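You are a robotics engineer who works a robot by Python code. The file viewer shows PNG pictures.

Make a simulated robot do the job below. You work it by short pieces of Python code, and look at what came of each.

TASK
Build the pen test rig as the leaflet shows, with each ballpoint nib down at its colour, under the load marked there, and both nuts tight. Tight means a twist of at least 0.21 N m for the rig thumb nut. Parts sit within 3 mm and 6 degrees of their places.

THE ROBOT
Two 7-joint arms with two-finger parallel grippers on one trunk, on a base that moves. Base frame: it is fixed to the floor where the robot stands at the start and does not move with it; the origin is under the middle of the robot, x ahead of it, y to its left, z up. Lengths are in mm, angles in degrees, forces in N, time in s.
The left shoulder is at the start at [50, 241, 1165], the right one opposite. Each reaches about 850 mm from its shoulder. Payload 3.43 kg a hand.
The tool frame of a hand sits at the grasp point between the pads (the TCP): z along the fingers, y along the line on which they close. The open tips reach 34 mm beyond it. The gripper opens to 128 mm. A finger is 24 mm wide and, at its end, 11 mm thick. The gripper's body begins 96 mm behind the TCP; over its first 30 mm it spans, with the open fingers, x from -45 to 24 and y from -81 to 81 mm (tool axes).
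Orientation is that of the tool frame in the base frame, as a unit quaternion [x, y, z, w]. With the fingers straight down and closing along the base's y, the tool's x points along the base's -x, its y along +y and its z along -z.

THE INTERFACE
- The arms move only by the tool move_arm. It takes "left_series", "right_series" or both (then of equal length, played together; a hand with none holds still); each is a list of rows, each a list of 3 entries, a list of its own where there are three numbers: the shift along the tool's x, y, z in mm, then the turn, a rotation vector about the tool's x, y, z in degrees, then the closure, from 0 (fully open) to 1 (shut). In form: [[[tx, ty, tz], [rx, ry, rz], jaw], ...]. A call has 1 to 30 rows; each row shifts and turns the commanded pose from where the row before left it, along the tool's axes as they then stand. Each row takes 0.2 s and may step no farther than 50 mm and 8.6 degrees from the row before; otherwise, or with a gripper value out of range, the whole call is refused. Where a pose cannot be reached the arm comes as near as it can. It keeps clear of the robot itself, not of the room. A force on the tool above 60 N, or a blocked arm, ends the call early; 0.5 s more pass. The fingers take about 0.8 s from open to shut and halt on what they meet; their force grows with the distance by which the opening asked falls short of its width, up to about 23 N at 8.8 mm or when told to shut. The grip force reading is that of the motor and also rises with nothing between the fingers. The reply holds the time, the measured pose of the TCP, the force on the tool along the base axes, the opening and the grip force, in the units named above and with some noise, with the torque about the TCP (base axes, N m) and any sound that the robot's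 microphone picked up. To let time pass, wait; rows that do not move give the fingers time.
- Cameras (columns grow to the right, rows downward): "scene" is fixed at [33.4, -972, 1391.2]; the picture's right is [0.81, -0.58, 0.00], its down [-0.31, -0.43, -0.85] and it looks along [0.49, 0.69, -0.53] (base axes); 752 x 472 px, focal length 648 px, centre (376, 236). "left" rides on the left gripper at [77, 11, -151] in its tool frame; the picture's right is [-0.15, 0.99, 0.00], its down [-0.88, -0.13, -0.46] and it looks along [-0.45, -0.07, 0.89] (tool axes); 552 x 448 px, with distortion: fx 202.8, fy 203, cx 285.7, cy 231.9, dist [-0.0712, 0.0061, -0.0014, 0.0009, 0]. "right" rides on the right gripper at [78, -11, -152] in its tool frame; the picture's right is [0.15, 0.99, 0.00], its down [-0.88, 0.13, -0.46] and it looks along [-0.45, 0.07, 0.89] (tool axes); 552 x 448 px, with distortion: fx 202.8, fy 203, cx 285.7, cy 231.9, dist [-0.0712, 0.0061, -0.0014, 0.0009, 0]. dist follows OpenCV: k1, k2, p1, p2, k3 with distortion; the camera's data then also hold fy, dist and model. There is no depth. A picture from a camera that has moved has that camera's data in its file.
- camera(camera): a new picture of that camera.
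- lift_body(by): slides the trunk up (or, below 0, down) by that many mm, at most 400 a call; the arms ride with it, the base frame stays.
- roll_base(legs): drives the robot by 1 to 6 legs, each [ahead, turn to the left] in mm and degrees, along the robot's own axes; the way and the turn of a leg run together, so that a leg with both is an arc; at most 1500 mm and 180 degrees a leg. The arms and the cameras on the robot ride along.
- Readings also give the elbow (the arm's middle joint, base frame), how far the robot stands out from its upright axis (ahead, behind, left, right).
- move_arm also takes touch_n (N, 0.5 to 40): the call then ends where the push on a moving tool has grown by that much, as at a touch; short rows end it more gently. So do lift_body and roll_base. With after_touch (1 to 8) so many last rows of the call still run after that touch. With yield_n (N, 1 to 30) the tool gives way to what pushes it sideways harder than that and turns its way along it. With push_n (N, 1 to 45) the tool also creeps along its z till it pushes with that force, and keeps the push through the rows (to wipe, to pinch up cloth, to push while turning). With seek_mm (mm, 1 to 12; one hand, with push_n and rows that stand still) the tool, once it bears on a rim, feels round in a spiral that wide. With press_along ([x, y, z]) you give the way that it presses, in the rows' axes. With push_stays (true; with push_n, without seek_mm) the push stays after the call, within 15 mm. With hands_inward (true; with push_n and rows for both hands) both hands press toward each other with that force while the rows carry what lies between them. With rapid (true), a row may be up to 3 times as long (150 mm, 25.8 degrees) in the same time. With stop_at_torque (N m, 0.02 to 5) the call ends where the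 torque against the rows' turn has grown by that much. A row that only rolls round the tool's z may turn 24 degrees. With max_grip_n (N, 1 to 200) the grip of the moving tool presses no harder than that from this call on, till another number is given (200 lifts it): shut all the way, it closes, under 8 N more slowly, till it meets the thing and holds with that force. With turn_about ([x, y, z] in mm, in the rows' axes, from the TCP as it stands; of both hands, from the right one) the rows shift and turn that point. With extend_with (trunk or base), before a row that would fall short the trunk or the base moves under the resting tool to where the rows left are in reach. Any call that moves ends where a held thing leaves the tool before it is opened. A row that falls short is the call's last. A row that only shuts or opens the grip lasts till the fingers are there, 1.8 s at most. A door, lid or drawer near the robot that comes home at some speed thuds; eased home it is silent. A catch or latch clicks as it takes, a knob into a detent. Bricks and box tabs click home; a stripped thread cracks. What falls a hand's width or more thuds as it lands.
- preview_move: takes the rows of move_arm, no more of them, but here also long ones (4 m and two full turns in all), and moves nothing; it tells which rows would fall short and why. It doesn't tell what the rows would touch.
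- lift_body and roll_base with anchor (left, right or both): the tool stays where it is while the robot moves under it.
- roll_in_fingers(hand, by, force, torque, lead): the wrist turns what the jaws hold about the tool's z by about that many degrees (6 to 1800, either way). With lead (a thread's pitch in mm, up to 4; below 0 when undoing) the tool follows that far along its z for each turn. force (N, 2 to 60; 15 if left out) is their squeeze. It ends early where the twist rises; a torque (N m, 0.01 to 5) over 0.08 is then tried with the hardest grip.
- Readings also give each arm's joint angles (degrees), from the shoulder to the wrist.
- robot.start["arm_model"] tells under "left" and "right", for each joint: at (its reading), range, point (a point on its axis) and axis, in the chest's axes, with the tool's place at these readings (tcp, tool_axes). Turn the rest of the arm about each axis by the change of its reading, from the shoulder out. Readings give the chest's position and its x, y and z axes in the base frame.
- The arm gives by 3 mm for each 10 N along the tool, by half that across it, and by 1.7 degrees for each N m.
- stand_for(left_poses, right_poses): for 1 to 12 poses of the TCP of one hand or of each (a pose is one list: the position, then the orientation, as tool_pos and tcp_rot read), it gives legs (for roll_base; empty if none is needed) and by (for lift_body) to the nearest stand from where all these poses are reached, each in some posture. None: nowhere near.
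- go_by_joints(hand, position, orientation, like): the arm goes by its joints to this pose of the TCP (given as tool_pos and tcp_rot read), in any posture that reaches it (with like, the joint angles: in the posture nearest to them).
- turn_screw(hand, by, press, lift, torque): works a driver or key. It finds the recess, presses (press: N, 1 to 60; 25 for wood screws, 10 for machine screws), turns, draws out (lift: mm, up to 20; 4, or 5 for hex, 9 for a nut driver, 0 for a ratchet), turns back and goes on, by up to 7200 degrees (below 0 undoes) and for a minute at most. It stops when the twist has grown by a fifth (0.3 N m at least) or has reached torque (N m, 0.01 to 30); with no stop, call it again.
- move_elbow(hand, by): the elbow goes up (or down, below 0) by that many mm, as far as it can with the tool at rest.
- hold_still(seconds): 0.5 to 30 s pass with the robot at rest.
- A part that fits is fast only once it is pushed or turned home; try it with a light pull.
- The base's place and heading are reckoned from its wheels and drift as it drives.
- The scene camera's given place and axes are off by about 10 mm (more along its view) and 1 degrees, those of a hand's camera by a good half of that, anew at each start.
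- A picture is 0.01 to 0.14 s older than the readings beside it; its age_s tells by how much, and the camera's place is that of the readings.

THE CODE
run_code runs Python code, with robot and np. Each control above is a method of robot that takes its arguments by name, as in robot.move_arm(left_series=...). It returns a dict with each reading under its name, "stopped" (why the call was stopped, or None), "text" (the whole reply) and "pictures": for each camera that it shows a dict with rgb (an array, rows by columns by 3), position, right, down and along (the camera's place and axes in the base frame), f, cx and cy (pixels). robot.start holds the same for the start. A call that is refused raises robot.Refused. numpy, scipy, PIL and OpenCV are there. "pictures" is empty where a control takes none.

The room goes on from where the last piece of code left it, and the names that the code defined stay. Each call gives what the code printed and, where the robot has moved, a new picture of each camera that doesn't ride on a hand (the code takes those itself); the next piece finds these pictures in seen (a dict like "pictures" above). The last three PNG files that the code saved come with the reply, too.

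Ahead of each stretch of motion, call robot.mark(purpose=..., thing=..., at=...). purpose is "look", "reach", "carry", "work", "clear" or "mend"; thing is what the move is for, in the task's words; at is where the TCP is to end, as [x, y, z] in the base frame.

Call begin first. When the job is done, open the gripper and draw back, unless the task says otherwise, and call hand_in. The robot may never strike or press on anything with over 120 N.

Request:
begin()

```text
The code runs in /workdir/runs/start0.
time: 0.0
left_tool_pos: [554.3, 252.3, 1252.5]
left_tcp_rot: [0.0, 1.0, 0.0, 0.0]
left_wrist_force: [0.2, 0.3, 0.1]
left_wrist_torque: [0.0, 0.02, -0.01]
left_grip_width: 128.0
left_gripper_force: 0.0
left_joint angles: [129.4, 14.6, -116.7, 30.3, 122.5, -115.2, 14.0]
left_elbow: [293.2, 302.1, 1355.5]
right_tool_pos: [289.3, -98.7, 1147.3]
right_tcp_rot: [0.0, 1.0, 0.0, 0.0]
right_wrist_force: [0.2, 0.1, 0.4]
right_wrist_torque: [-0.01, -0.03, 0.05]
right_grip_width: 128.2
right_gripper_force: 0.1
right_joint angles: [104.6, 26.2, -59.3, 116.7, -59.0, 115.2, -78.8]
right_elbow: [323.3, -362.0, 1247.0]
trunk travel left (down, up): [-337.0, 65.0]
robot x, y, heading: [3.2, -2.1, -0.2]
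stands out: [599.0, 280.0, 368.0, 430.0]
chest position: [0.5, -0.3, 1165.6]
chest axes: [[1.0, 0.0, 0.0], [0.0, 1.0, 0.0], [0.0, 0.0, 1.0]]
at 0 s; pictures: scene
```

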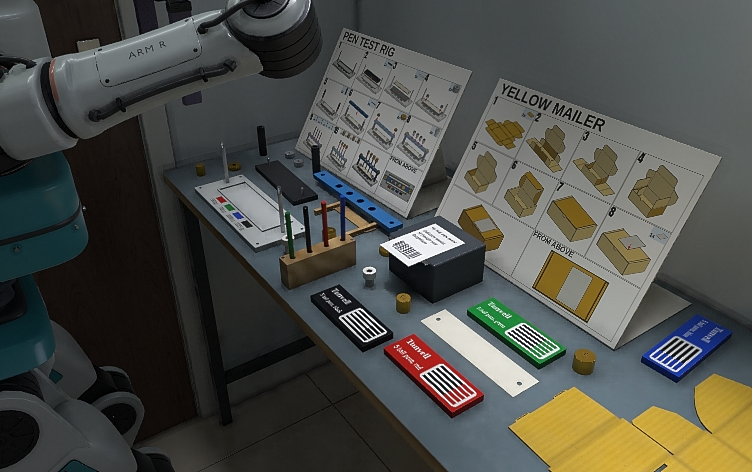

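```python
from PIL import Image
import cv2, json
print(robot.start.keys())
print(robot.start['arm_model'])
P={}
for c in ['scene','left','right']:
    r=robot.camera(camera=c)
    p=r['pictures'][c]; P[c]=p
    print(c,{k:v for k,v in p.items() if k!='rgb'})
    im=Image.fromarray(p['rgb']); im=im.resize((im.width*2,im.height*2),Image.LANCZOS); im.save(f'{c}0.png')
```

```text
dict_keys(['stopped', 'text', 'time', 'left_tool_pos', 'left_tcp_rot', 'left_wrist_force', 'left_wrist_torque', 'left_grip_width', 'left_gripper_force', 'left_joint angles', 'left_elbow', 'right_tool_pos', 'right_tcp_rot', 'right_wrist_force', 'right_wrist_torque', 'right_grip_width', 'right_gripper_force', 'right_joint angles', 'right_elbow', 'trunk travel left (down, up)', 'robot x, y, heading', 'stands out', 'chest position', 'chest axes', 'pictures', 'arm_model'])
{'left': {'at': [129.37, 14.59, -116.73, 30.33, 122.54, -115.17, 14.01], 'range': [[-66.0, 170.0], [-23.0, 147.0], [-147.0, 147.0], [2.0, 144.0], [-164.0, 164.0], [-115.0, 115.0], [-172.0, 172.0]], 'point': [[50.0, 176.8, 0.0], [50.0, 241.2, 0.0], [119.6, 264.6, 57.1], [291.1, 302.0, 186.2], [375.0, 298.4, 236.9], [554.0, 253.7, 323.8], [554.1, 253.7, 268.8]], 'axis': [[0.0, -1.0, 0.0], [-0.6344, 0.0, 0.773], [-0.7481, -0.2519, -0.6139], [0.479, 0.4353, -0.7623], [-0.8776, 0.2191, -0.4263], [-0.242, -0.9703, -0.0004], [-0.0012, -0.0001, 1.0]], 'slides': [False, False, False, False, False, False, False], 'tcp': [554.3, 253.7, 87.8], 'tool_axes': [[-1.0, 0.0, -0.0012], [0.0, 1.0, 0.0001], [0.0012, 0.0001, -1.0]]}, 'right': {'at': [104.59, 26.24, -59.35, 116.67, -58.98, 115.16, -78.82], 'range': [[-66.0, 170.0], [-23.0, 147.0], [-147.0, 147.0], [2.0, 144.0], [-164.0, 164.0], [-115.0, 115.0], [-172.0, 172.0]], 'point': [[50.0, -176.7, 0.0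], [50.0, -241.1, 0.0], [130.7, -282.3, 21.0], [323.9, -362.8, 81.8], [324.7, -278.5, 132.0], [288.9, -97.4, 218.7], [288.9, -97.4, 163.7]], 'axis': [[0.0, -1.0, 0.0], [0.252, 0.0, -0.9677], [0.868, -0.4421, 0.226], [-0.4349, -0.4573, 0.7757], [-0.1755, 0.888, 0.425], [-0.981, -0.1939, 0.0], [0.0001, -0.0002, -1.0]], 'slides': [False, False, False, False, False, False, False], 'tcp': [288.9, -97.4, -17.3], 'tool_axes': [[-1.0, 0.0001, -0.0001], [0.0001, 1.0, -0.0002], [0.0001, -0.0002, -1.0]]}}
scene {'position': array([  33.4, -972. , 1391.2]), 'right': array([ 0.8134, -0.5818,  0.    ]), 'down': array([-0.3077, -0.4301, -0.8487]), 'along': array([ 0.4938,  0.6903, -0.5288]), 'f': 648.4, 'cx': 376.0, 'cy': 236.0, 'age_s': 0.045}
left {'position': array([ 477.1,  266.4, 1404.5]), 'right': array([1.473e-01, 9.891e-01, 2.000e-04]), 'down': array([ 0.8797, -0.1311,  0.4571]), 'along': array([ 0.4521, -0.0671, -0.8894]), 'f': 202.8, 'cx': 285.7, 'cy': 231.9, 'fy': 203.0, 'dist': array([-0.0712,  0.0061, -0.0014,  0.0009,  0.    ]), 'model': 'radial', 'age_s': 0.026}
right {'position': array([ 211.7, -107.6, 1300.9]), 'right': array([-1.454e-01,  9.893e-01, -6.000e-04]), 'down': array([0.8806, 0.1296, 0.4558]), 'along': array([ 0.451 ,  0.0657, -0.8901]), 'f': 202.8, 'cx': 285.7, 'cy': 231.9, 'fy': 203.0, 'dist': array([-0.0712,  0.0061, -0.0014,  0.0009,  0.    ]), 'model': 'radial', 'age_s': 0.013}
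at 0 s; pictures: scene0.png, left0.png, right0.png
```

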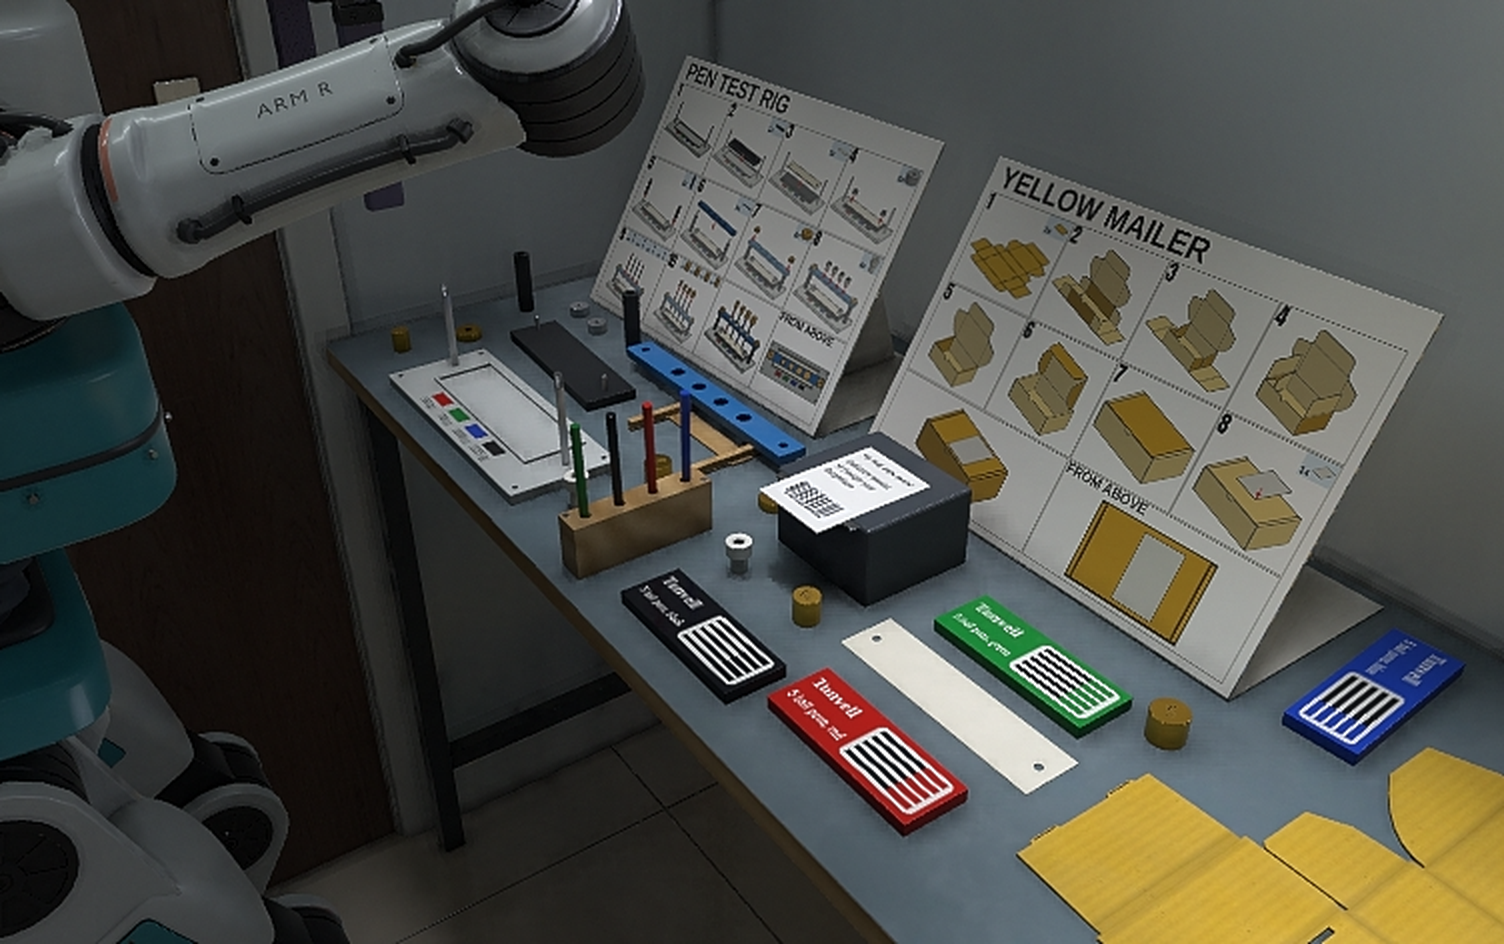

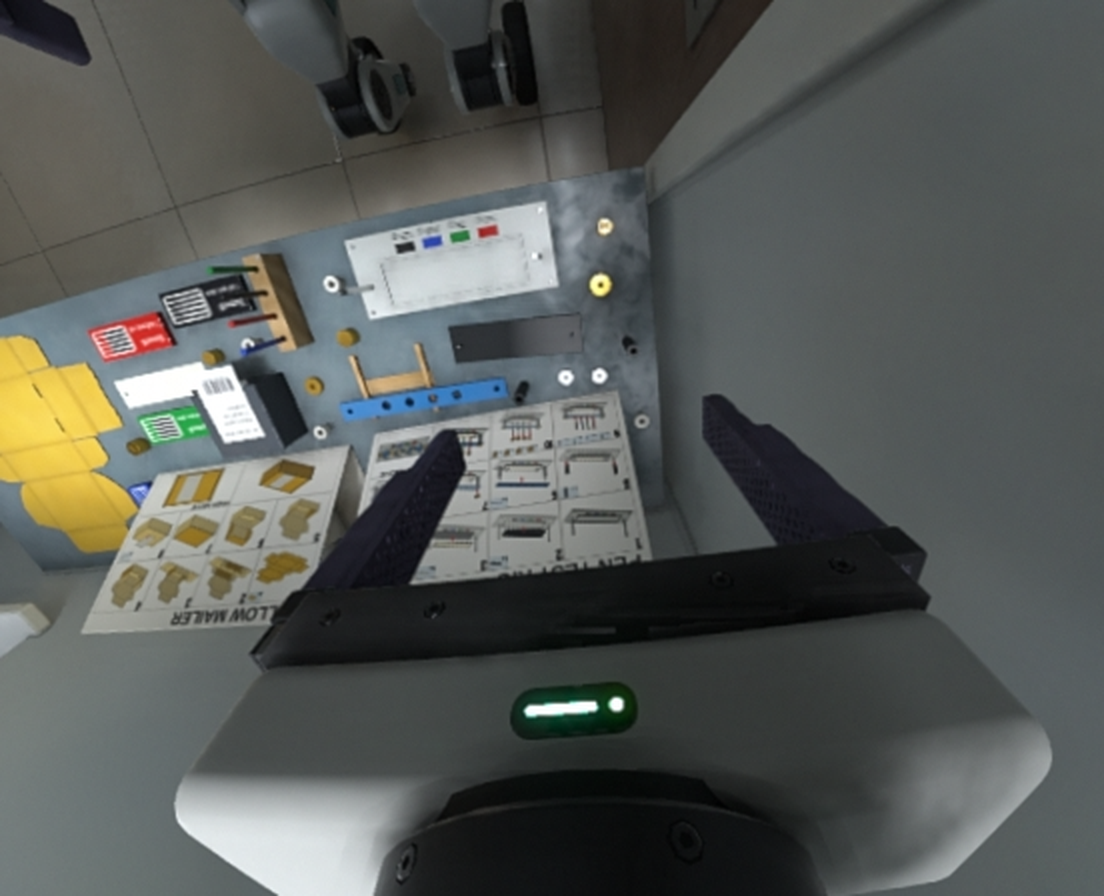

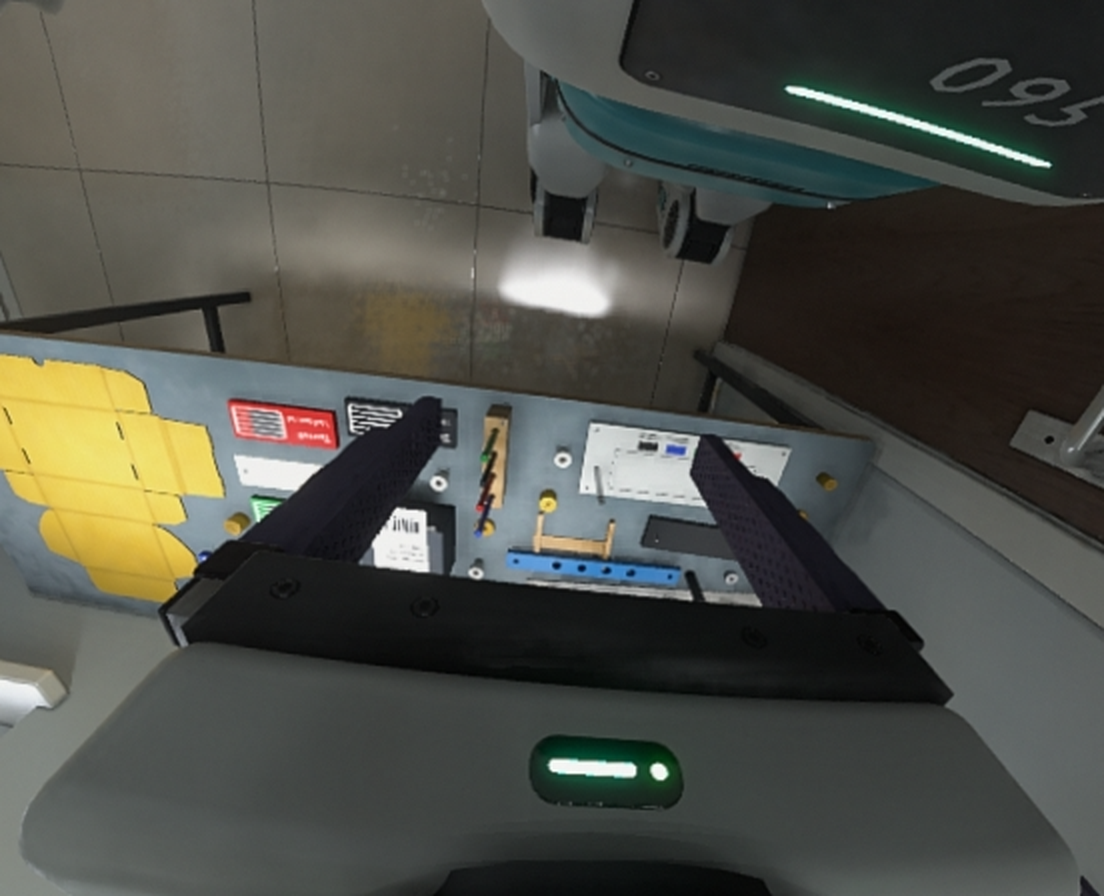

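```python
def avg(c,n=8):
    ims=[]
    for i in range(n):
        p=robot.camera(camera=c)['pictures'][c]; ims.append(p['rgb'].astype(np.float32))
    p=dict(p); p['rgb']=np.mean(ims,0); return p
def crop(p,box,s,name,gain=1.0,rot=False):
    a=np.clip(p['rgb'][box[1]:box[3],box[0]:box[2]].astype(np.float32)*gain,0,255).astype(np.uint8)
    a=cv2.resize(a,None,fx=s,fy=s,interpolation=cv2.INTER_CUBIC)
    if rot: a=a[::-1,::-1]
    Image.fromarray(a).save(name)
S0=avg('scene',10); L0=avg('left',8); R0=avg('right',8)
crop(S0,(290,20,480,225),6,'a.png',1.6)
crop(S0,(160,115,420,320),5,'b.png',1.4)
crop(L0,(90,75,340,300),5,'c.png',1.1)
```

```text
at 0 s; pictures: a.png, b.png, c.png
```

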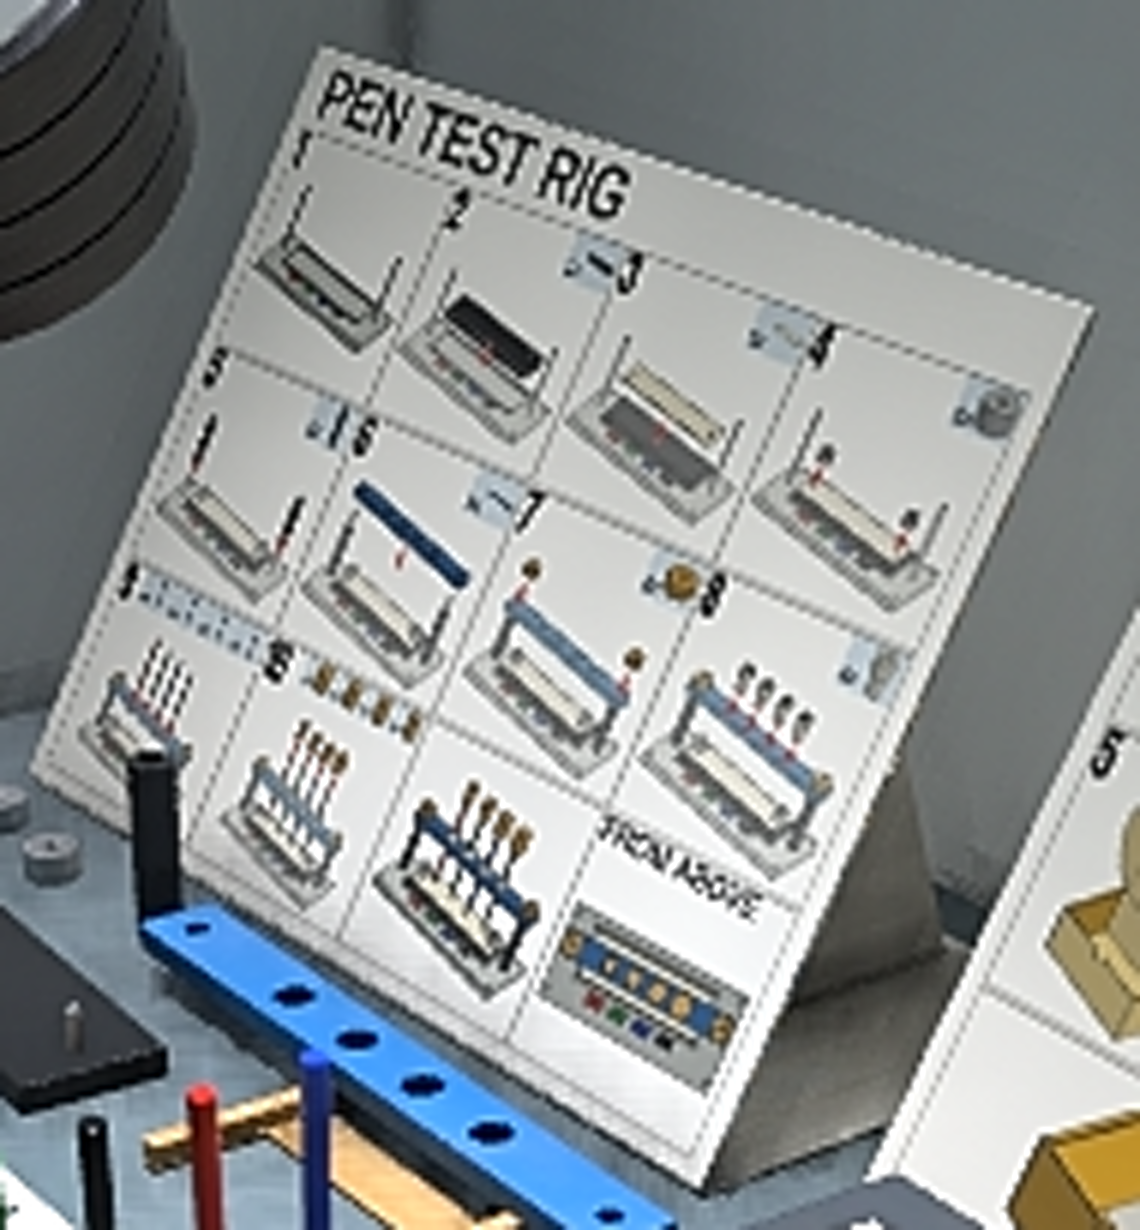

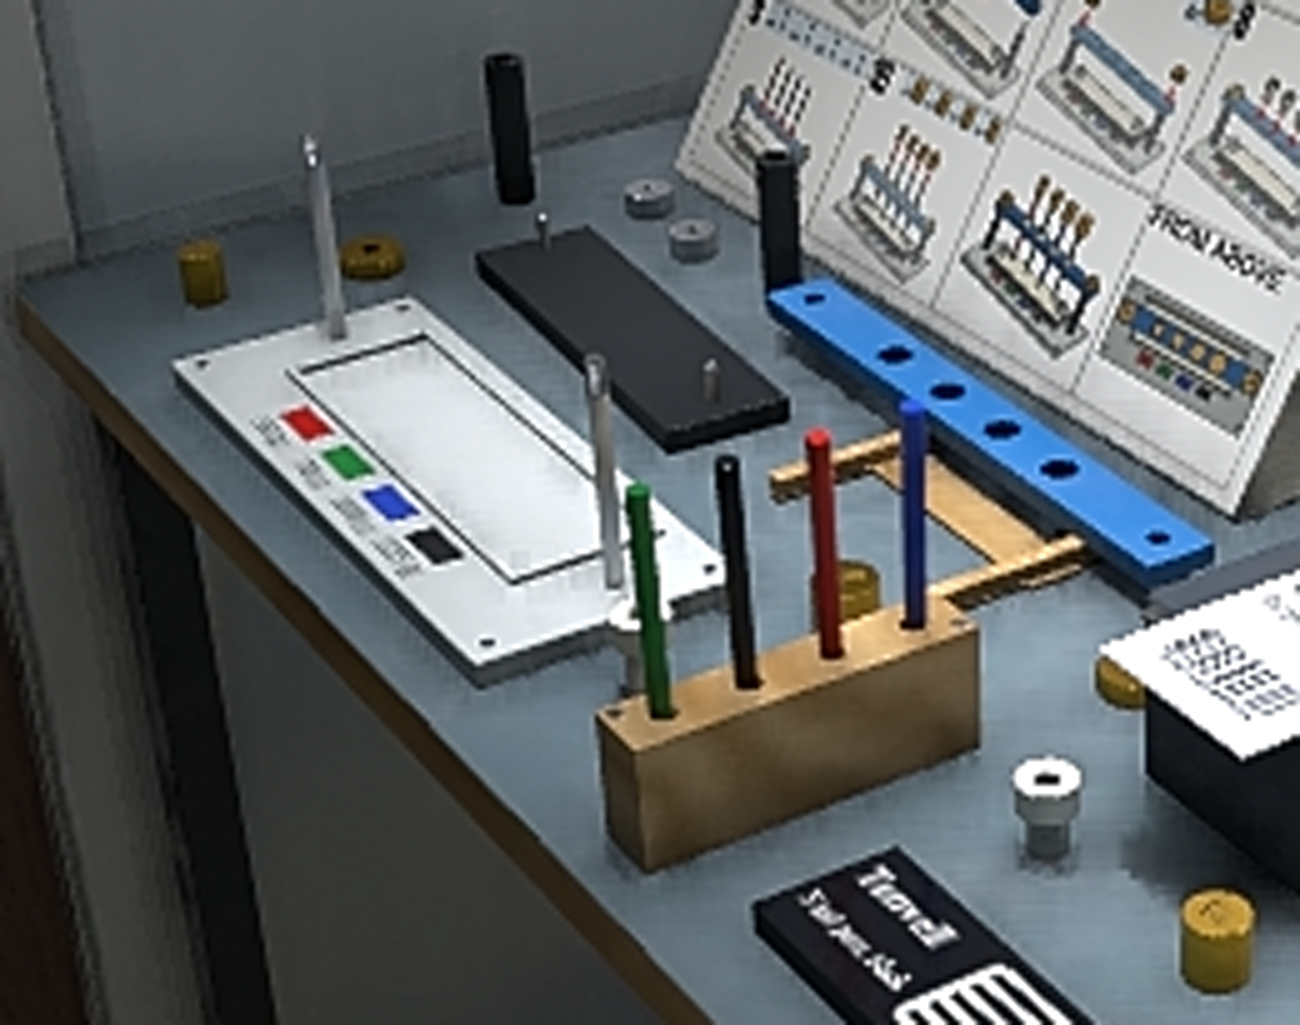

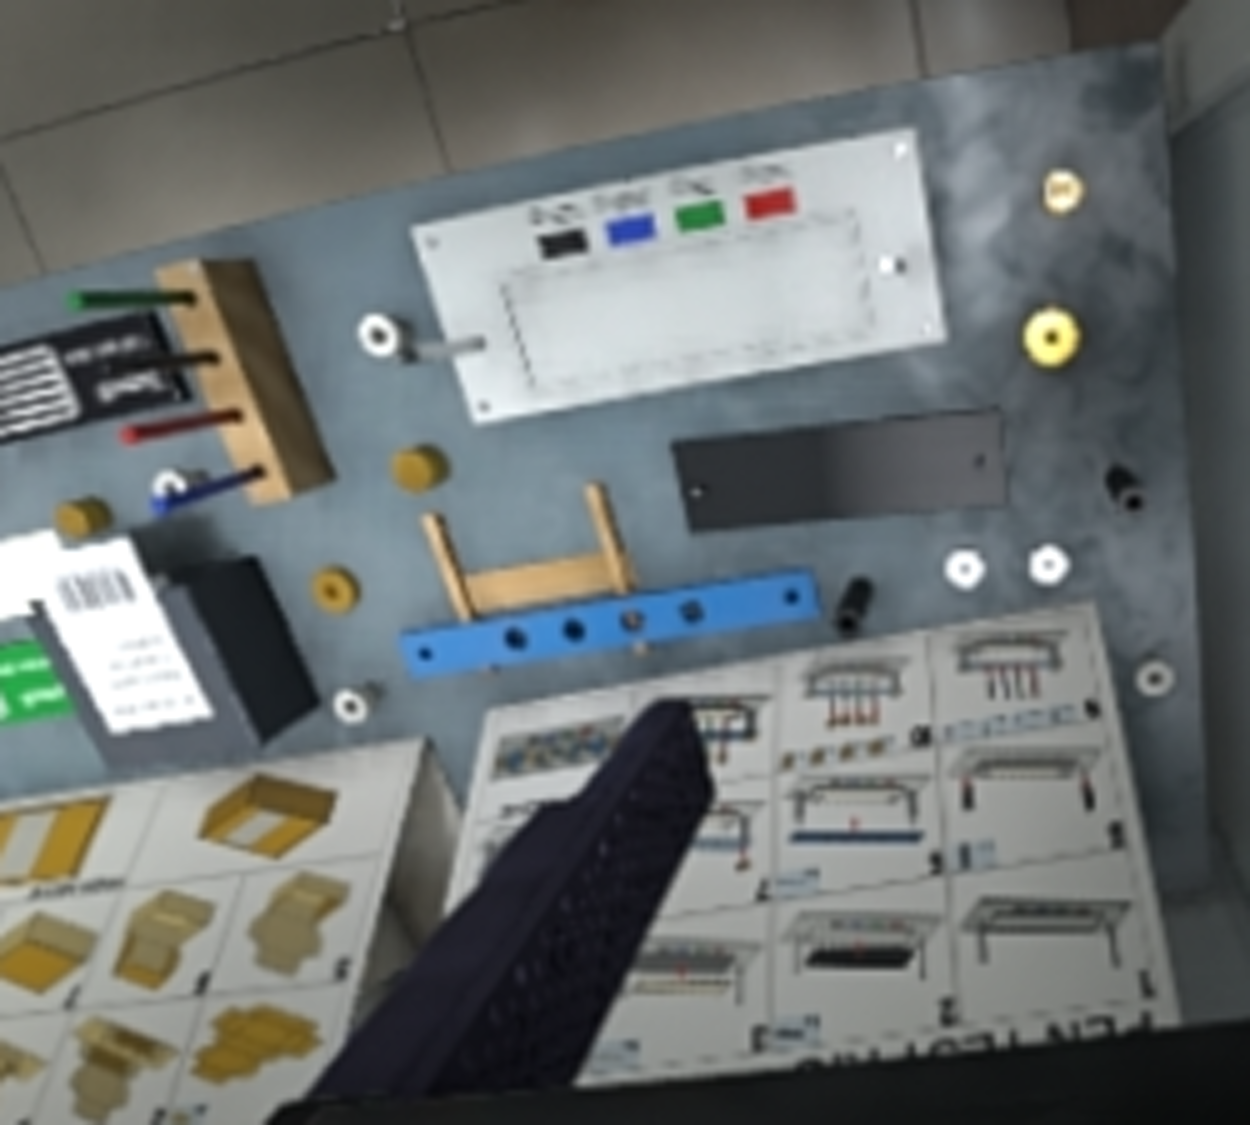

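```python
import pickle
from scipy.spatial.transform import Rotation as Rot
from scipy.optimize import least_squares
np.set_printoptions(precision=2,suppress=True,linewidth=160)
def camR(p):
    M=np.array([p['right'],p['down'],p['along']]).T
    u,s,vt=np.linalg.svd(M); return u@vt
def Kd(p):
    K=np.array([[p['f'],0,p['cx']],[0,p.get('fy',p['f']),p['cy']],[0,0,1.]]); return K,np.array(p.get('dist',np.zeros(5)),float)
def ray(p,uv):
    K,d=Kd(p)
    n=cv2.undistortPointsIter(np.array([[uv]],float),K,d,None,None,(3,50,1e-9))[0,0]
    v=camR(p)@np.array([n[0],n[1],1.]); return np.array(p['position'],float),v/np.linalg.norm(v)
def proj(p,X):
    X=np.atleast_2d(np.array(X,float)); K,d=Kd(p)
    c=(X-p['position'])@camR(p)
    x=c[:,0]/c[:,2]; y=c[:,1]/c[:,2]; r2=x*x+y*y
    k=1+d[0]*r2+d[1]*r2*r2+d[4]*r2**3
    xd=x*k+2*d[2]*x*y+d[3]*(r2+2*x*x); yd=y*k+d[2]*(r2+2*y*y)+2*d[3]*x*y
    return np.stack([K[0,0]*xd+K[0,2],K[1,1]*yd+K[1,2]],1)
def onz(p,uv,z):
    o,v=ray(p,uv); return o+v*(z-o[2])/v[2]
def tri(obs):
    A=np.zeros((3,3));b=np.zeros(3)
    for p,uv in obs:
        o,v=ray(p,uv); M=np.eye(3)-np.outer(v,v); A+=M; b+=M@o
    X=np.linalg.solve(A,b)
    return X,[ (proj(p,X)[0]-uv).round(1).tolist() for p,uv in obs]
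def cc(box,s,uv): return ((uv[0]+.5)/s-.5+box[0],(uv[1]+.5)/s-.5+box[1])
sb=lambda u,v: cc((160,115),5,(u,v)); lb=lambda u,v: cc((90,75),5,(u,v))
pts={'scr_FL':(sb(201,363),lb(900,149)),'scr_BL':(sb(403,308),lb(927,329)),'scr_FR':(sb(487,641),lb(432,242)),'scr_BR':(sb(709,568),lb(484,406)),
'red':(sb(306,423),lb(770,203)),'black':(sb(436,545),lb(563,243)),'barL':(sb(814,299),lb(792,597)),'barR':(sb(1157,538),lb(425,653)),
'green_top':(sb(637,487),lb(76,300)),'red_top':(sb(818,434),lb(128,434)),'blue_top':(sb(911,403),lb(160,505)),
'nutL':(sb(372,248),lb(1052,337)),'wL':(sb(201,250),lb(1062,190)),'col1':(sb(650,187),lb(1049,565)),'col2':(sb(693,229),lb(965,569)),
'sp1':(sb(504,59),lb(1134,501)),'sp2':(sb(776,156),lb(848,627)),'bushA':(sb(1047,778),lb(168,487)),'wB':(sb(1217,908),lb(75,520)),
'postL':(sb(311,143),lb(886,264)),'postR':(sb(595,360),lb(405,351)),'corner':(sb(18,295),lb(1158,43)),
'platFL':(sb(477,256),lb(1003,407)),'platFR':(sb(668,433),lb(670,440)),'platBR':(sb(789,400),lb(690,534))}
for k,(a,b) in pts.items():
    print(k,*tri([(S0,a),(L0,b)]))
crop(R0,(100,180,440,320),4,'a.png',1.1)
```

```text
scr_FL [421.29 226.88 762.15] [[-7.0, 0.3], [-0.9, 5.6]]
scr_BL [514.24 226.26 759.14] [[-6.1, 1.0], [-0.9, 4.6]]
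scr_FR [419.23 -46.7  765.4 ] [[-6.5, 1.3], [-0.2, 4.3]]
scr_BR [510.78 -48.37 763.3 ] [[-5.6, 1.8], [-0.4, 3.6]]
red [435.28 150.36 762.38] [[-6.7, 0.7], [-0.6, 5.1]]
black [434.46  28.34 763.8 ] [[-6.7, 1.2], [-0.3, 4.7]]
barL [657.09 113.28 765.77] [[-4.4, 1.9], [-0.6, 3.1]]
barR [ 652.65 -141.46  771.22] [[-4.0, 2.2], [-0.5, 2.5]]
green_top [ 419.82 -177.02  888.62] [[-6.6, 1.9], [-0.0, 4.5]]
red_top [ 483.77 -181.72  888.11] [[-5.8, 2.3], [-0.3, 3.9]]
blue_top [ 520.09 -181.93  887.86] [[-5.1, 2.4], [-0.4, 3.5]]
nutL [531.1  298.12 755.02] [[-6.5, 0.9], [-1.2, 5.1]]
wL [456.35 311.21 771.47] [[-7.3, 0.3], [-1.4, 6.1]]
col1 [666.75 280.91 753.2 ] [[-5.1, 1.7], [-0.9, 3.8]]
col2 [660.02 226.61 754.45] [[-4.8, 1.7], [-0.7, 3.5]]
sp1 [621.57 332.01 811.35] [[-5.8, 1.5], [-1.2, 4.7]]
sp2 [666.81 154.67 814.84] [[-4.0, 1.8], [-0.6, 3.0]]
bushA [ 518.06 -259.67  784.49] [[-5.5, 2.4], [-0.4, 3.1]]
wB [ 525.67 -341.08  778.46] [[-5.5, 2.7], [-0.4, 2.9]]
postL [478.49 216.05 849.64] [[-6.7, 0.7], [-1.0, 5.8]]
postR [475.63 -36.49 855.84] [[-6.9, 1.9], [-0.4, 5.0]]
corner [390.84 373.18 745.33] [[-7.7, -0.5], [-1.8, 6.7]]
platFL [566.45 263.93 753.58] [[-6.4, 1.3], [-1.0, 4.8]]
platFR [551.43  58.42 759.2 ] [[-6.0, 1.8], [-0.6, 4.1]]
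platBR [608.58  55.33 757.53] [[-4.8, 1.9], [-0.5, 3.3]]
at 0 s; pictures: a.png
```

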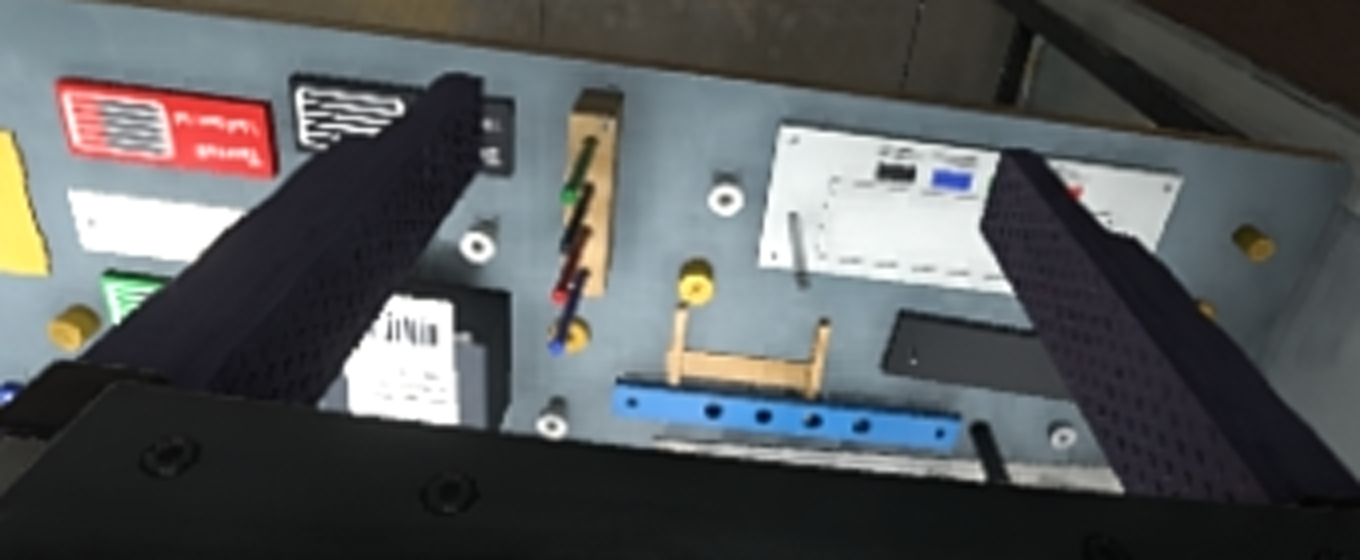

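```python
rb=lambda u,v: cc((100,180),4,(u,v))
O={k:{'S':a,'L':b} for k,(a,b) in pts.items()}
for k,uv in dict(scr_FL=(1168,187),scr_FR=(794,139),scr_BR=(774,256),black=(896,173),barL=(940,433),barR=(632,402),green_top=(568,195),red_top=(560,297),blue_top=(555,348),wL=(1260,248),col2=(1063,436),bushA=(477,245),wB=(66,328),postR=(804,285),corner=(1346,158),platFR=(897,312),platBR=(884,373)).items(): O[k]['R']=rb(*uv)
O['bushB']={'L':lb(379,335),'R':rb(725,199)}
O['bushC']={'L':lb(351,706),'R':rb(551,425)}
O['bushD']={'L':lb(1154,679)}
O['wC']={'L':lb(413,470),'R':rb(695,287),'S':sb(845,577)}
O['nutR']={'L':lb(332,592),'R':rb(572,336)}
for i,(s,l,r) in enumerate([((895,354),(692,611),(862,426)),((948,391),(632,620),(812,421)),((1002,429),(573,629),(763,416)),((1060,468),(515,638),(714,411))]):
    O[f'h{i}']={'S':sb(*s),'L':lb(*l),'R':rb(*r)}
O['wD']={'S':(1168/2,710/2),'L':(136/2,447/2),'R':(233/2,523/2)}
del O['bushD']; 
O['wD'].pop('R'); O['wB'].pop('R'); O['wB']['L']=lb(75,520)
def adj(p,x):
    q=dict(p); R=Rot.from_rotvec(np.radians(x[3:6])).as_matrix()@camR(p)
    q['position']=np.array(p['position'])+x[:3]; q['right'],q['down'],q['along']=R.T; return q
names=list(O); C0={'S':S0,'L':L0,'R':R0}
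X0=np.array([tri([(C0[c],uv) for c,uv in O[k].items()])[0] for k in names])
def res(x):
    C={c:adj(C0[c],x[6*i:6*i+6]) for i,c in enumerate('SLR')}
    X=x[18:].reshape(-1,3); r=[]
    for k,Xk in zip(names,X):
        for c,uv in O[k].items(): r+=list((proj(C[c],Xk)[0]-uv)/0.4)
    r+=list(x[:18]/np.array([10,10,10,.7,.7,.7]+[3.5,3.5,3.5,.4,.4,.4]*2))
    g=lambda n:X[names.index(n)]
    zs=[g(n)[2] for n in ['scr_FL','scr_BL','scr_FR','scr_BR','red','black']]; r+=list((np.array(zs)-np.mean(zs))/.5)
    zs=[g(n)[2] for n in ['barL','barR','h0','h1','h2','h3']]; r+=list((np.array(zs)-np.mean(zs))/.5)
    zs=[g(n)[2] for n in ['bushA','bushB','bushC']]; r+=list((np.array(zs)-np.mean(zs))/.5)
    zs=[g(n)[2] for n in ['platFL','platFR','platBR']]; r+=list((np.array(zs)-np.mean(zs))/.5)
    return np.array(r)
s=least_squares(res,np.r_[np.zeros(18),X0.ravel()],loss='soft_l1')
print(s.x[:18].reshape(3,6))
C1={c:adj(C0[c],s.x[6*i:6*i+6]) for i,c in enumerate('SLR')}
M0={}
for k,Xk in zip(names,s.x[18:].reshape(-1,3)):
    M0[k]=Xk; print(k,Xk,[(c,(proj(C1[c],Xk)[0]-uv).round(1).tolist()) for c,uv in O[k].items()])
```

```text
[[-8.36 -3.65  2.89  0.73 -0.39  0.98]
 [-1.42 -1.5   4.11 -0.48  0.04  0.25]
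 [ 2.63  2.1  -5.87  0.3   0.68 -0.41]]
scr_FL [407.9  226.53 785.32] [('S', [0.1, -0.1]), ('L', [0.2, -0.2]), ('R', [-0.4, -0.0])]
scr_BL [498.88 225.94 785.37] [('S', [0.2, 0.1]), ('L', [0.1, -0.3])]
scr_FR [409.04 -42.15 785.29] [('S', [-0.0, -0.1]), ('L', [0.2, -0.2]), ('R', [-0.3, 0.1])]
scr_BR [499.6  -41.86 785.31] [('S', [0.0, -0.2]), ('L', [0.3, -0.1]), ('R', [-0.4, -0.2])]
red [422.59 151.31 785.28] [('S', [0.1, -0.1]), ('L', [0.0, -0.2])]
black [423.48  31.87 785.26] [('S', [-0.1, -0.2]), ('L', [0.1, 0.1]), ('R', [-0.2, -0.1])]
barL [639.24 116.98 794.83] [('S', [0.1, -0.2]), ('L', [-0.1, -0.1]), ('R', [0.1, -0.1])]
barR [ 639.68 -131.99  794.85] [('S', [0.1, -0.2]), ('L', [-0.0, -0.1]), ('R', [0.0, -0.2])]
green_top [ 411.33 -170.31  905.41] [('S', [-0.0, 0.1]), ('L', [-0.1, -0.1]), ('R', [0.1, 0.3])]
red_top [ 475.16 -172.68  906.06] [('S', [-0.0, -0.1]), ('L', [0.1, 0.0]), ('R', [-0.1, -0.1])]
blue_top [ 510.71 -172.82  906.61] [('S', [0.3, -0.0]), ('L', [-0.3, -0.2]), ('R', [0.5, -0.1])]
nutL [514.35 295.21 783.35] [('S', [-0.1, 0.0]), ('L', [-0.0, 0.1])]
wL [441.25 308.26 796.61] [('S', [-0.2, 0.1]), ('L', [-0.0, 0.1]), ('R', [-0.0, 0.1])]
col1 [645.36 278.18 786.09] [('S', [-0.1, 0.0]), ('L', [-0.0, 0.2])]
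col2 [639.73 226.04 785.64] [('S', [0.0, 0.1]), ('L', [-0.1, -0.1]), ('R', [0.1, 0.2])]
sp1 [600.79 327.39 842.95] [('S', [-0.2, 0.0]), ('L', [-0.0, 0.2])]
sp2 [647.35 157.8  843.71] [('S', [0.3, -0.1]), ('L', [0.1, -0.5])]
bushA [ 509.77 -250.56  803.11] [('S', [-0.1, 0.1]), ('L', [0.4, 0.1]), ('R', [-0.4, 0.0])]
wB [ 517.95 -332.35  797.08] [('S', [-0.1, 0.0]), ('L', [-0.0, 0.2])]
postL [464.31 216.59 873.34] [('S', [0.2, -0.0]), ('L', [0.0, -0.2])]
postR [465.93 -30.72 876.23] [('S', [-0.1, 0.0]), ('L', [-0.2, 0.9]), ('R', [0.2, -0.2])]
corner [375.92 368.44 768.49] [('S', [-0.0, 0.3]), ('L', [-0.1, -0.1]), ('R', [0.3, 1.0])]
platFL [549.17 261.82 783.32] [('S', [-0.3, -0.1]), ('L', [-0.2, 0.4])]
platFR [537.75  61.71 783.5 ] [('S', [-0.2, 0.6]), ('L', [-0.3, 0.3]), ('R', [0.7, 0.4])]
platBR [593.69  61.06 783.51] [('S', [0.1, -0.1]), ('L', [0.3, -0.1]), ('R', [-0.3, -0.2])]
bushB [451.22 -82.28 802.98] [('L', [-0.1, -0.0]), ('R', [0.1, 0.1])]
bushC [ 665.72 -193.21  803.01] [('L', [-0.1, 0.0]), ('R', [0.1, -0.0])]
wC [527.26 -94.19 796.9 ] [('L', [-0.1, 0.1]), ('R', [0.1, 0.2]), ('S', [-0.1, 0.1])]
nutR [ 591.58 -183.62  785.59] [('L', [0.2, -0.4]), ('R', [-0.3, 0.3])]
h0 [639.38  52.21 794.94] [('S', [0.0, -0.0]), ('L', [0.0, 0.1]), ('R', [0.0, -0.2])]
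h1 [639.48  11.89 794.91] [('S', [0.1, -0.0]), ('L', [-0.1, 0.1]), ('R', [0.1, -0.2])]
h2 [639.4  -27.8  794.94] [('S', [0.1, -0.0]), ('L', [-0.0, 0.0]), ('R', [0.1, -0.2])]
h3 [639.78 -67.45 794.99] [('S', [-0.0, 0.0]), ('L', [0.1, 0.1]), ('R', [-0.1, -0.2])]
wD [ 643.51 -579.5   794.35] [('S', [-0.0, 0.0]), ('L', [-0.0, 0.2])]
at 0 s; pictures: none, as the robot has not moved
```

```python
S1,L1,R1=C1['S'],C1['L'],C1['R']
print('door floor L',onz(L1,(608/2,168/2),0),onz(L1,(590/2,5/2),0))
print('door floor R',onz(R1,(725/2,340/2),0),onz(R1,(752/2,215/2),0))
print('floor S',onz(S1,(270/2,888/2),0),onz(S1,(395/2,832/2),0),onz(S1,(480/2,790/2),0),onz(S1,(620/2,745/2),0))
print('table left edge',onz(L1,lb(1158,43),775),onz(L1,lb(1208,860),775), 'back',onz(L1,(45/2,572/2),775))
print('leaflet bottom',onz(L1,lb(1095,600),775),onz(L1,lb(488,710),775),onz(S1,(590/2,297/2),775),onz(S1,(813/2,436/2),775))
print('leaflet2 bottom',onz(L1,lb(428,738),775),onz(S1,(1228/2,697/2),775))
print('bushD',onz(L1,lb(1154,679),803))
print('leaflet2 top',tri([(S1,(1443/2,315/2)),(L1,(82/2,632/2))]))
print('paper',[onz(S1,(u/2,v/2),776) for u,v in [(842,641),(891,619),(1078,764),(1028,792),(877,637),(1039,767)]])
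print('redpack',[onz(S1,(u/2,v/2),785) for u,v in [(768,703),(829,669),(968,789),(905,823)]])
print('greenpack',[onz(S1,(u/2,v/2),785) for u,v in [(934,620),(986,596),(1131,701),(1080,727)]])
print('handle',tri([(R1,(1049/2,439/2)),(S1,(176/2,90/2))]))
print('robot front wheel',onz(L1,(378/2,130/2),0),onz(L1,(520/2,105/2),60),onz(R1,(565/2,238/2),60),onz(R1,(700/2,262/2),60))
def ortho(p,z,xr,yr,s=2,gain=1.):
    xs=np.arange(xr[1],xr[0],-1/s); ys=np.arange(yr[1],yr[0],-1/s)
    Y,X=np.meshgrid(ys,xs); uv=proj(p,np.stack([X.ravel(),Y.ravel(),np.full(X.size,z)],1)).reshape(X.shape+(2,)).astype(np.float32)
    return np.clip(cv2.remap(p['rgb'].astype(np.float32),uv[...,0],uv[...,1],cv2.INTER_CUBIC)*gain,0,255).astype(np.uint8)
def grid(im,xr,yr,s,step=50):
    im=im.copy()
    for x in range(int(np.ceil(xr[0]/step))*step,int(xr[1])+1,step):
        v=int(round((xr[1]-x)*s)); cv2.line(im,(0,v),(12,v),(255,255,0),1); cv2.putText(im,str(x),(14,v+4),0,.4,(255,255,0),1)
    for y in range(int(np.ceil(yr[0]/step))*step,int(yr[1])+1,step):
        u=int(round((yr[1]-y)*s)); cv2.line(im,(u,0),(u,12),(255,255,0),1); cv2.putText(im,str(y),(u-12,24),0,.4,(255,255,0),1)
    return im
xr,yr=(350,800),(-700,420)
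Image.fromarray(np.vstack([grid(ortho(p,777,xr,yr,1.3,1.2),xr,yr,1.3) for p in (L1,S1)])).save('a.png')
print(robot.stand_for(left_poses=[[645,278,815,0,1,0,0],[708,340,830,0,1,0,0],[465,-31,930,0,1,0,0]],right_poses=[[643,-580,815,0,1,0,0],[666,-193,830,0,1,0,0],[465,150,940,0,1,0,0]]))
```

```text
door floor L [247.4  393.57   0.  ] [-137.69  389.72    0.  ]
door floor R [356.82 410.32   0.  ] [  7.41 388.4    0.  ]
floor S [174.83 400.28   0.  ] [352.42 400.15   0.  ] [486.77 407.42   0.  ] [704.65 372.85   0.  ]
table left edge [377.23 367.72 775.  ] [880.6  369.23 775.  ] back [  917.76 -1120.73   775.  ]
leaflet bottom [674.59 305.29 775.  ] [ 691.77 -115.93  775.  ] [677.37 312.01 775.  ] [ 693.66 -108.33  775.  ]
leaflet2 bottom [ 705.87 -167.39  775.  ] [ 709.88 -581.95  775.  ]
bushD [722.64 335.95 803.  ]
leaflet2 top (array([ 855.73, -582.79, 1036.82]), [[0.4, -0.5], [0.2, -0.3]])
paper [array([ 521.03, -374.84,  776.  ]), array([ 569.06, -375.04,  776.  ]), array([ 570.19, -568.88,  776.  ]), array([ 524.06, -568.37,  776.  ]), array([ 545.93, -386.2 ,  776.  ]), array([ 546.62, -556.01,  776.  ])]
redpack [array([ 428.39, -408.71,  785.  ]), array([ 486.08, -403.77,  785.  ]), array([ 486.81, -550.31,  785.  ]), array([ 434.19, -549.62,  785.  ])]
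greenpack [array([ 587.35, -403.46,  785.  ]), array([ 641.29, -403.56,  785.  ]), array([ 639.34, -552.26,  785.  ]), array([ 589.99, -550.54,  785.  ])]
handle (array([ 247.93,  160.8 , 1116.56]), [[4.6, -4.7], [4.0, -0.0]])
robot front wheel [  43.73 -249.75    0.  ] [ 75.01 171.74  60.  ] [ 149.64 -124.52   60.  ] [154.01 255.    60.  ]
{'stopped': None, 'text': 'legs: None\nby: None', 'legs': None, 'by': None, 'pictures': {}}
at 0 s; pictures: scene, a.png
```

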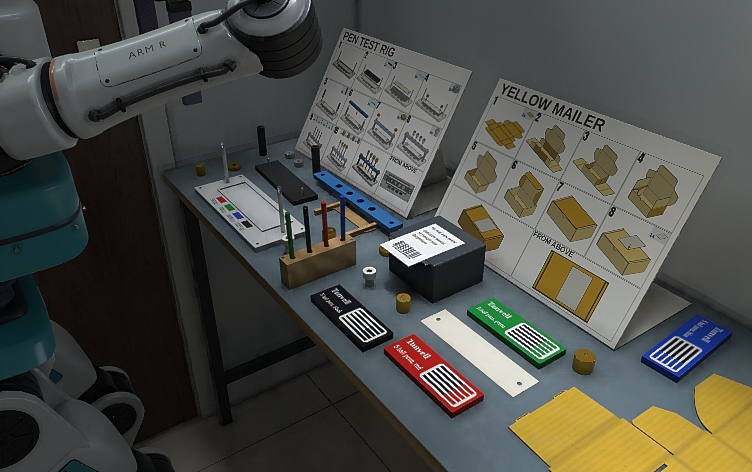

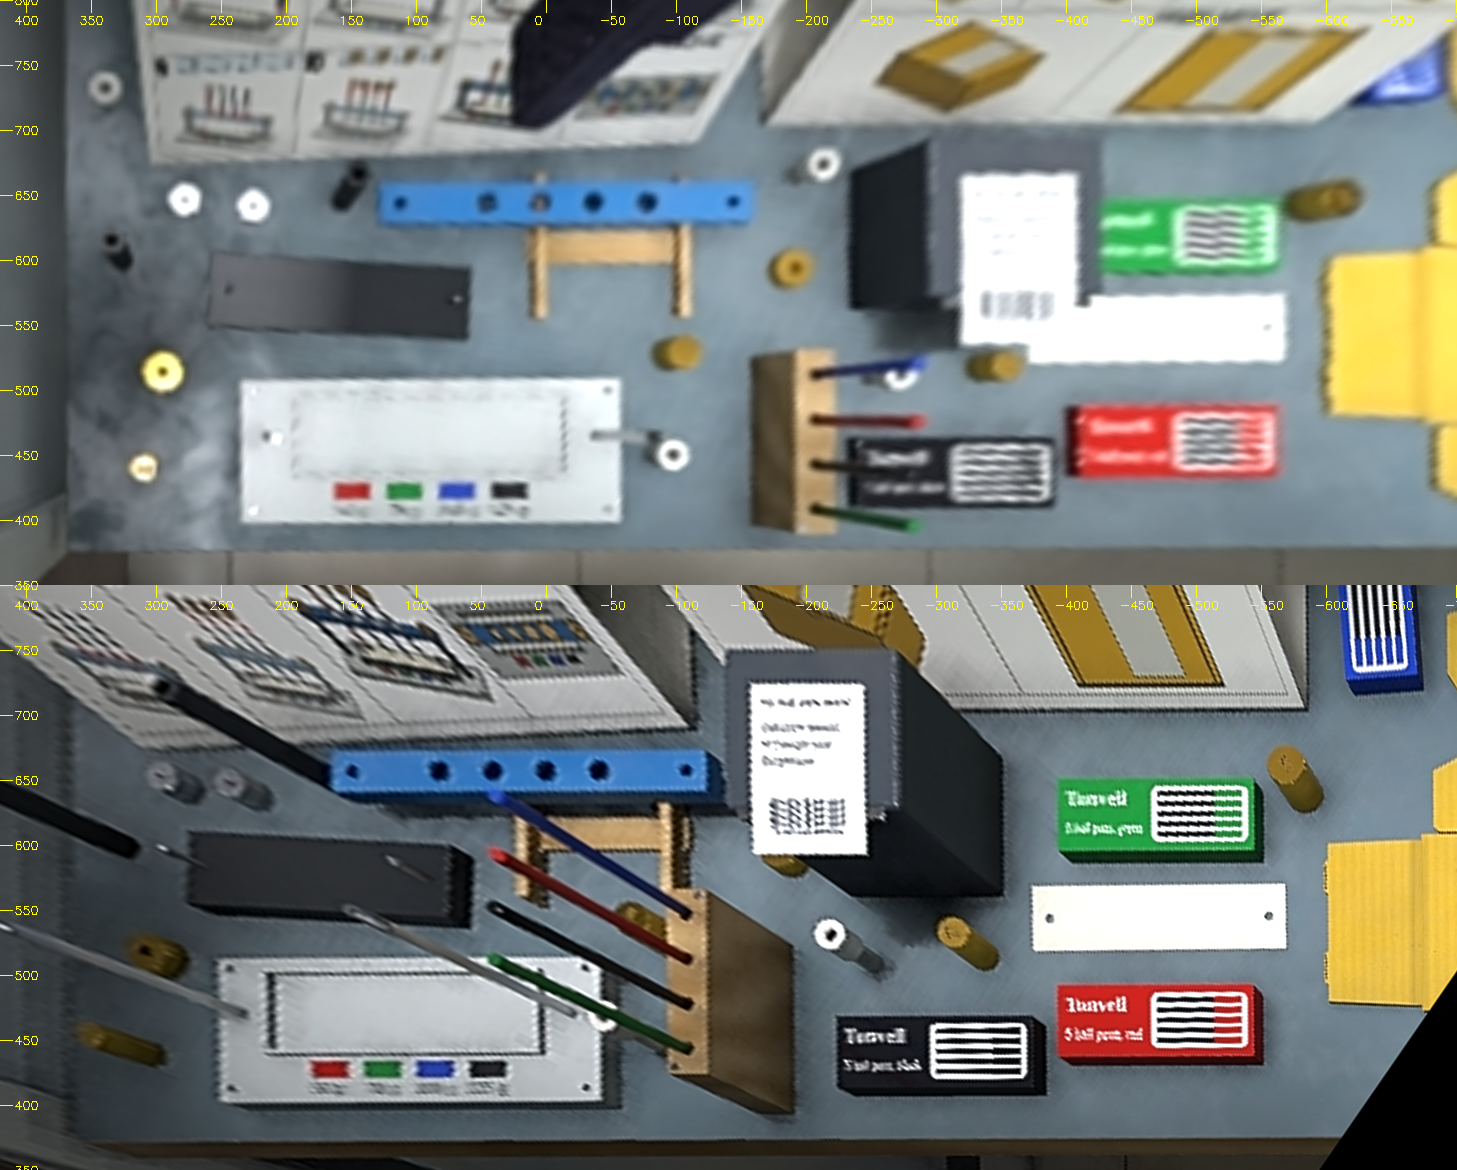

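```python
AM=robot.start['arm_model']
def fk(h,q,chest=(0,0,1165.6),full=False):
    m=AM[h]; R=np.eye(3); t=np.zeros(3); P=[];A=[]
    for i in range(7):
        a=np.array(m['axis'][i]);a=a/np.linalg.norm(a); p=np.array(m['point'][i])
        P.append(R@p+t); A.append(R@a)
        Ri=Rot.from_rotvec(a*np.radians(q[i]-m['at'][i])).as_matrix()
        t=t+R@(p-Ri@p); R=R@Ri
    pos=R@np.array(m['tcp'])+t+chest; Rt=R@np.array(m['tool_axes']).T
    if full: return pos,Rt,np.array(P)+chest,np.array(A)
    return pos,Rt
for h in ['left','right']:
    p,Rt,Pj,Aj=fk(h,[0]*7,chest=(0,0,0),full=True); print(h,p,Rt,Pj,Aj,sep='\n')
print(robot.preview_move(left_series=[[[0,-90,350],[0,0,0],0]])['text'])
print(robot.preview_move(left_series=[[[0,-90,440],[0,0,90],0]]))
print(robot.preview_move(left_series=[[[0,-90,440],[0,0,-90],0]])['text'])
print(robot.stand_for(left_poses=[[722,336,835,0,1,0,0]])['text'])
print(robot.stand_for(right_poses=[[643,-580,815,0,1,0,0]])['text'])
```

```text
left
[  50.03  241.16 -845.97]
[[-1.  0.  0.]
 [ 0.  1.  0.]
 [-0.  0. -1.]]
[[  50.    176.8     0.  ]
 [  50.    241.2     0.  ]
 [  49.99  241.17  -93.02]
 [  69.98  241.16 -309.99]
 [  50.    241.19 -406.03]
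 [  49.98  241.17 -609.97]
 [  50.02  241.18 -664.97]]
[[ 0. -1.  0.]
 [ 1.  0.  0.]
 [-0. -0.  1.]
 [-0. -1. -0.]
 [-0.  0.  1.]
 [ 0. -1. -0.]
 [-0. -0.  1.]]
right
[  50.02 -241.1  -846.05]
[[-1.  0.  0.]
 [ 0.  1.  0.]
 [-0.  0. -1.]]
[[  50.   -176.7     0.  ]
 [  50.   -241.1     0.  ]
 [  50.   -241.19  -93.01]
 [  70.01 -241.14 -310.04]
 [  50.   -241.18 -406.1 ]
 [  50.01 -241.17 -610.05]
 [  50.   -241.16 -665.05]]
[[ 0. -1.  0.]
 [-1.  0. -0.]
 [ 0.  0. -1.]
 [-0. -1. -0.]
 [ 0.  0. -1.]
 [-0. -1. -0.]
 [ 0.  0. -1.]]
every row is in reach
{'stopped': None, 'text': 'every row is in reach', 'every row is in reach': '', 'pictures': {}}
every row is in reach
legs: [[225.0, 0.0]]
by: 0.0
legs: [[0.0, -18.4], [237.2, 0.0], [0.0, 18.4]]
by: 0.0
at 0 s; pictures: scene
```

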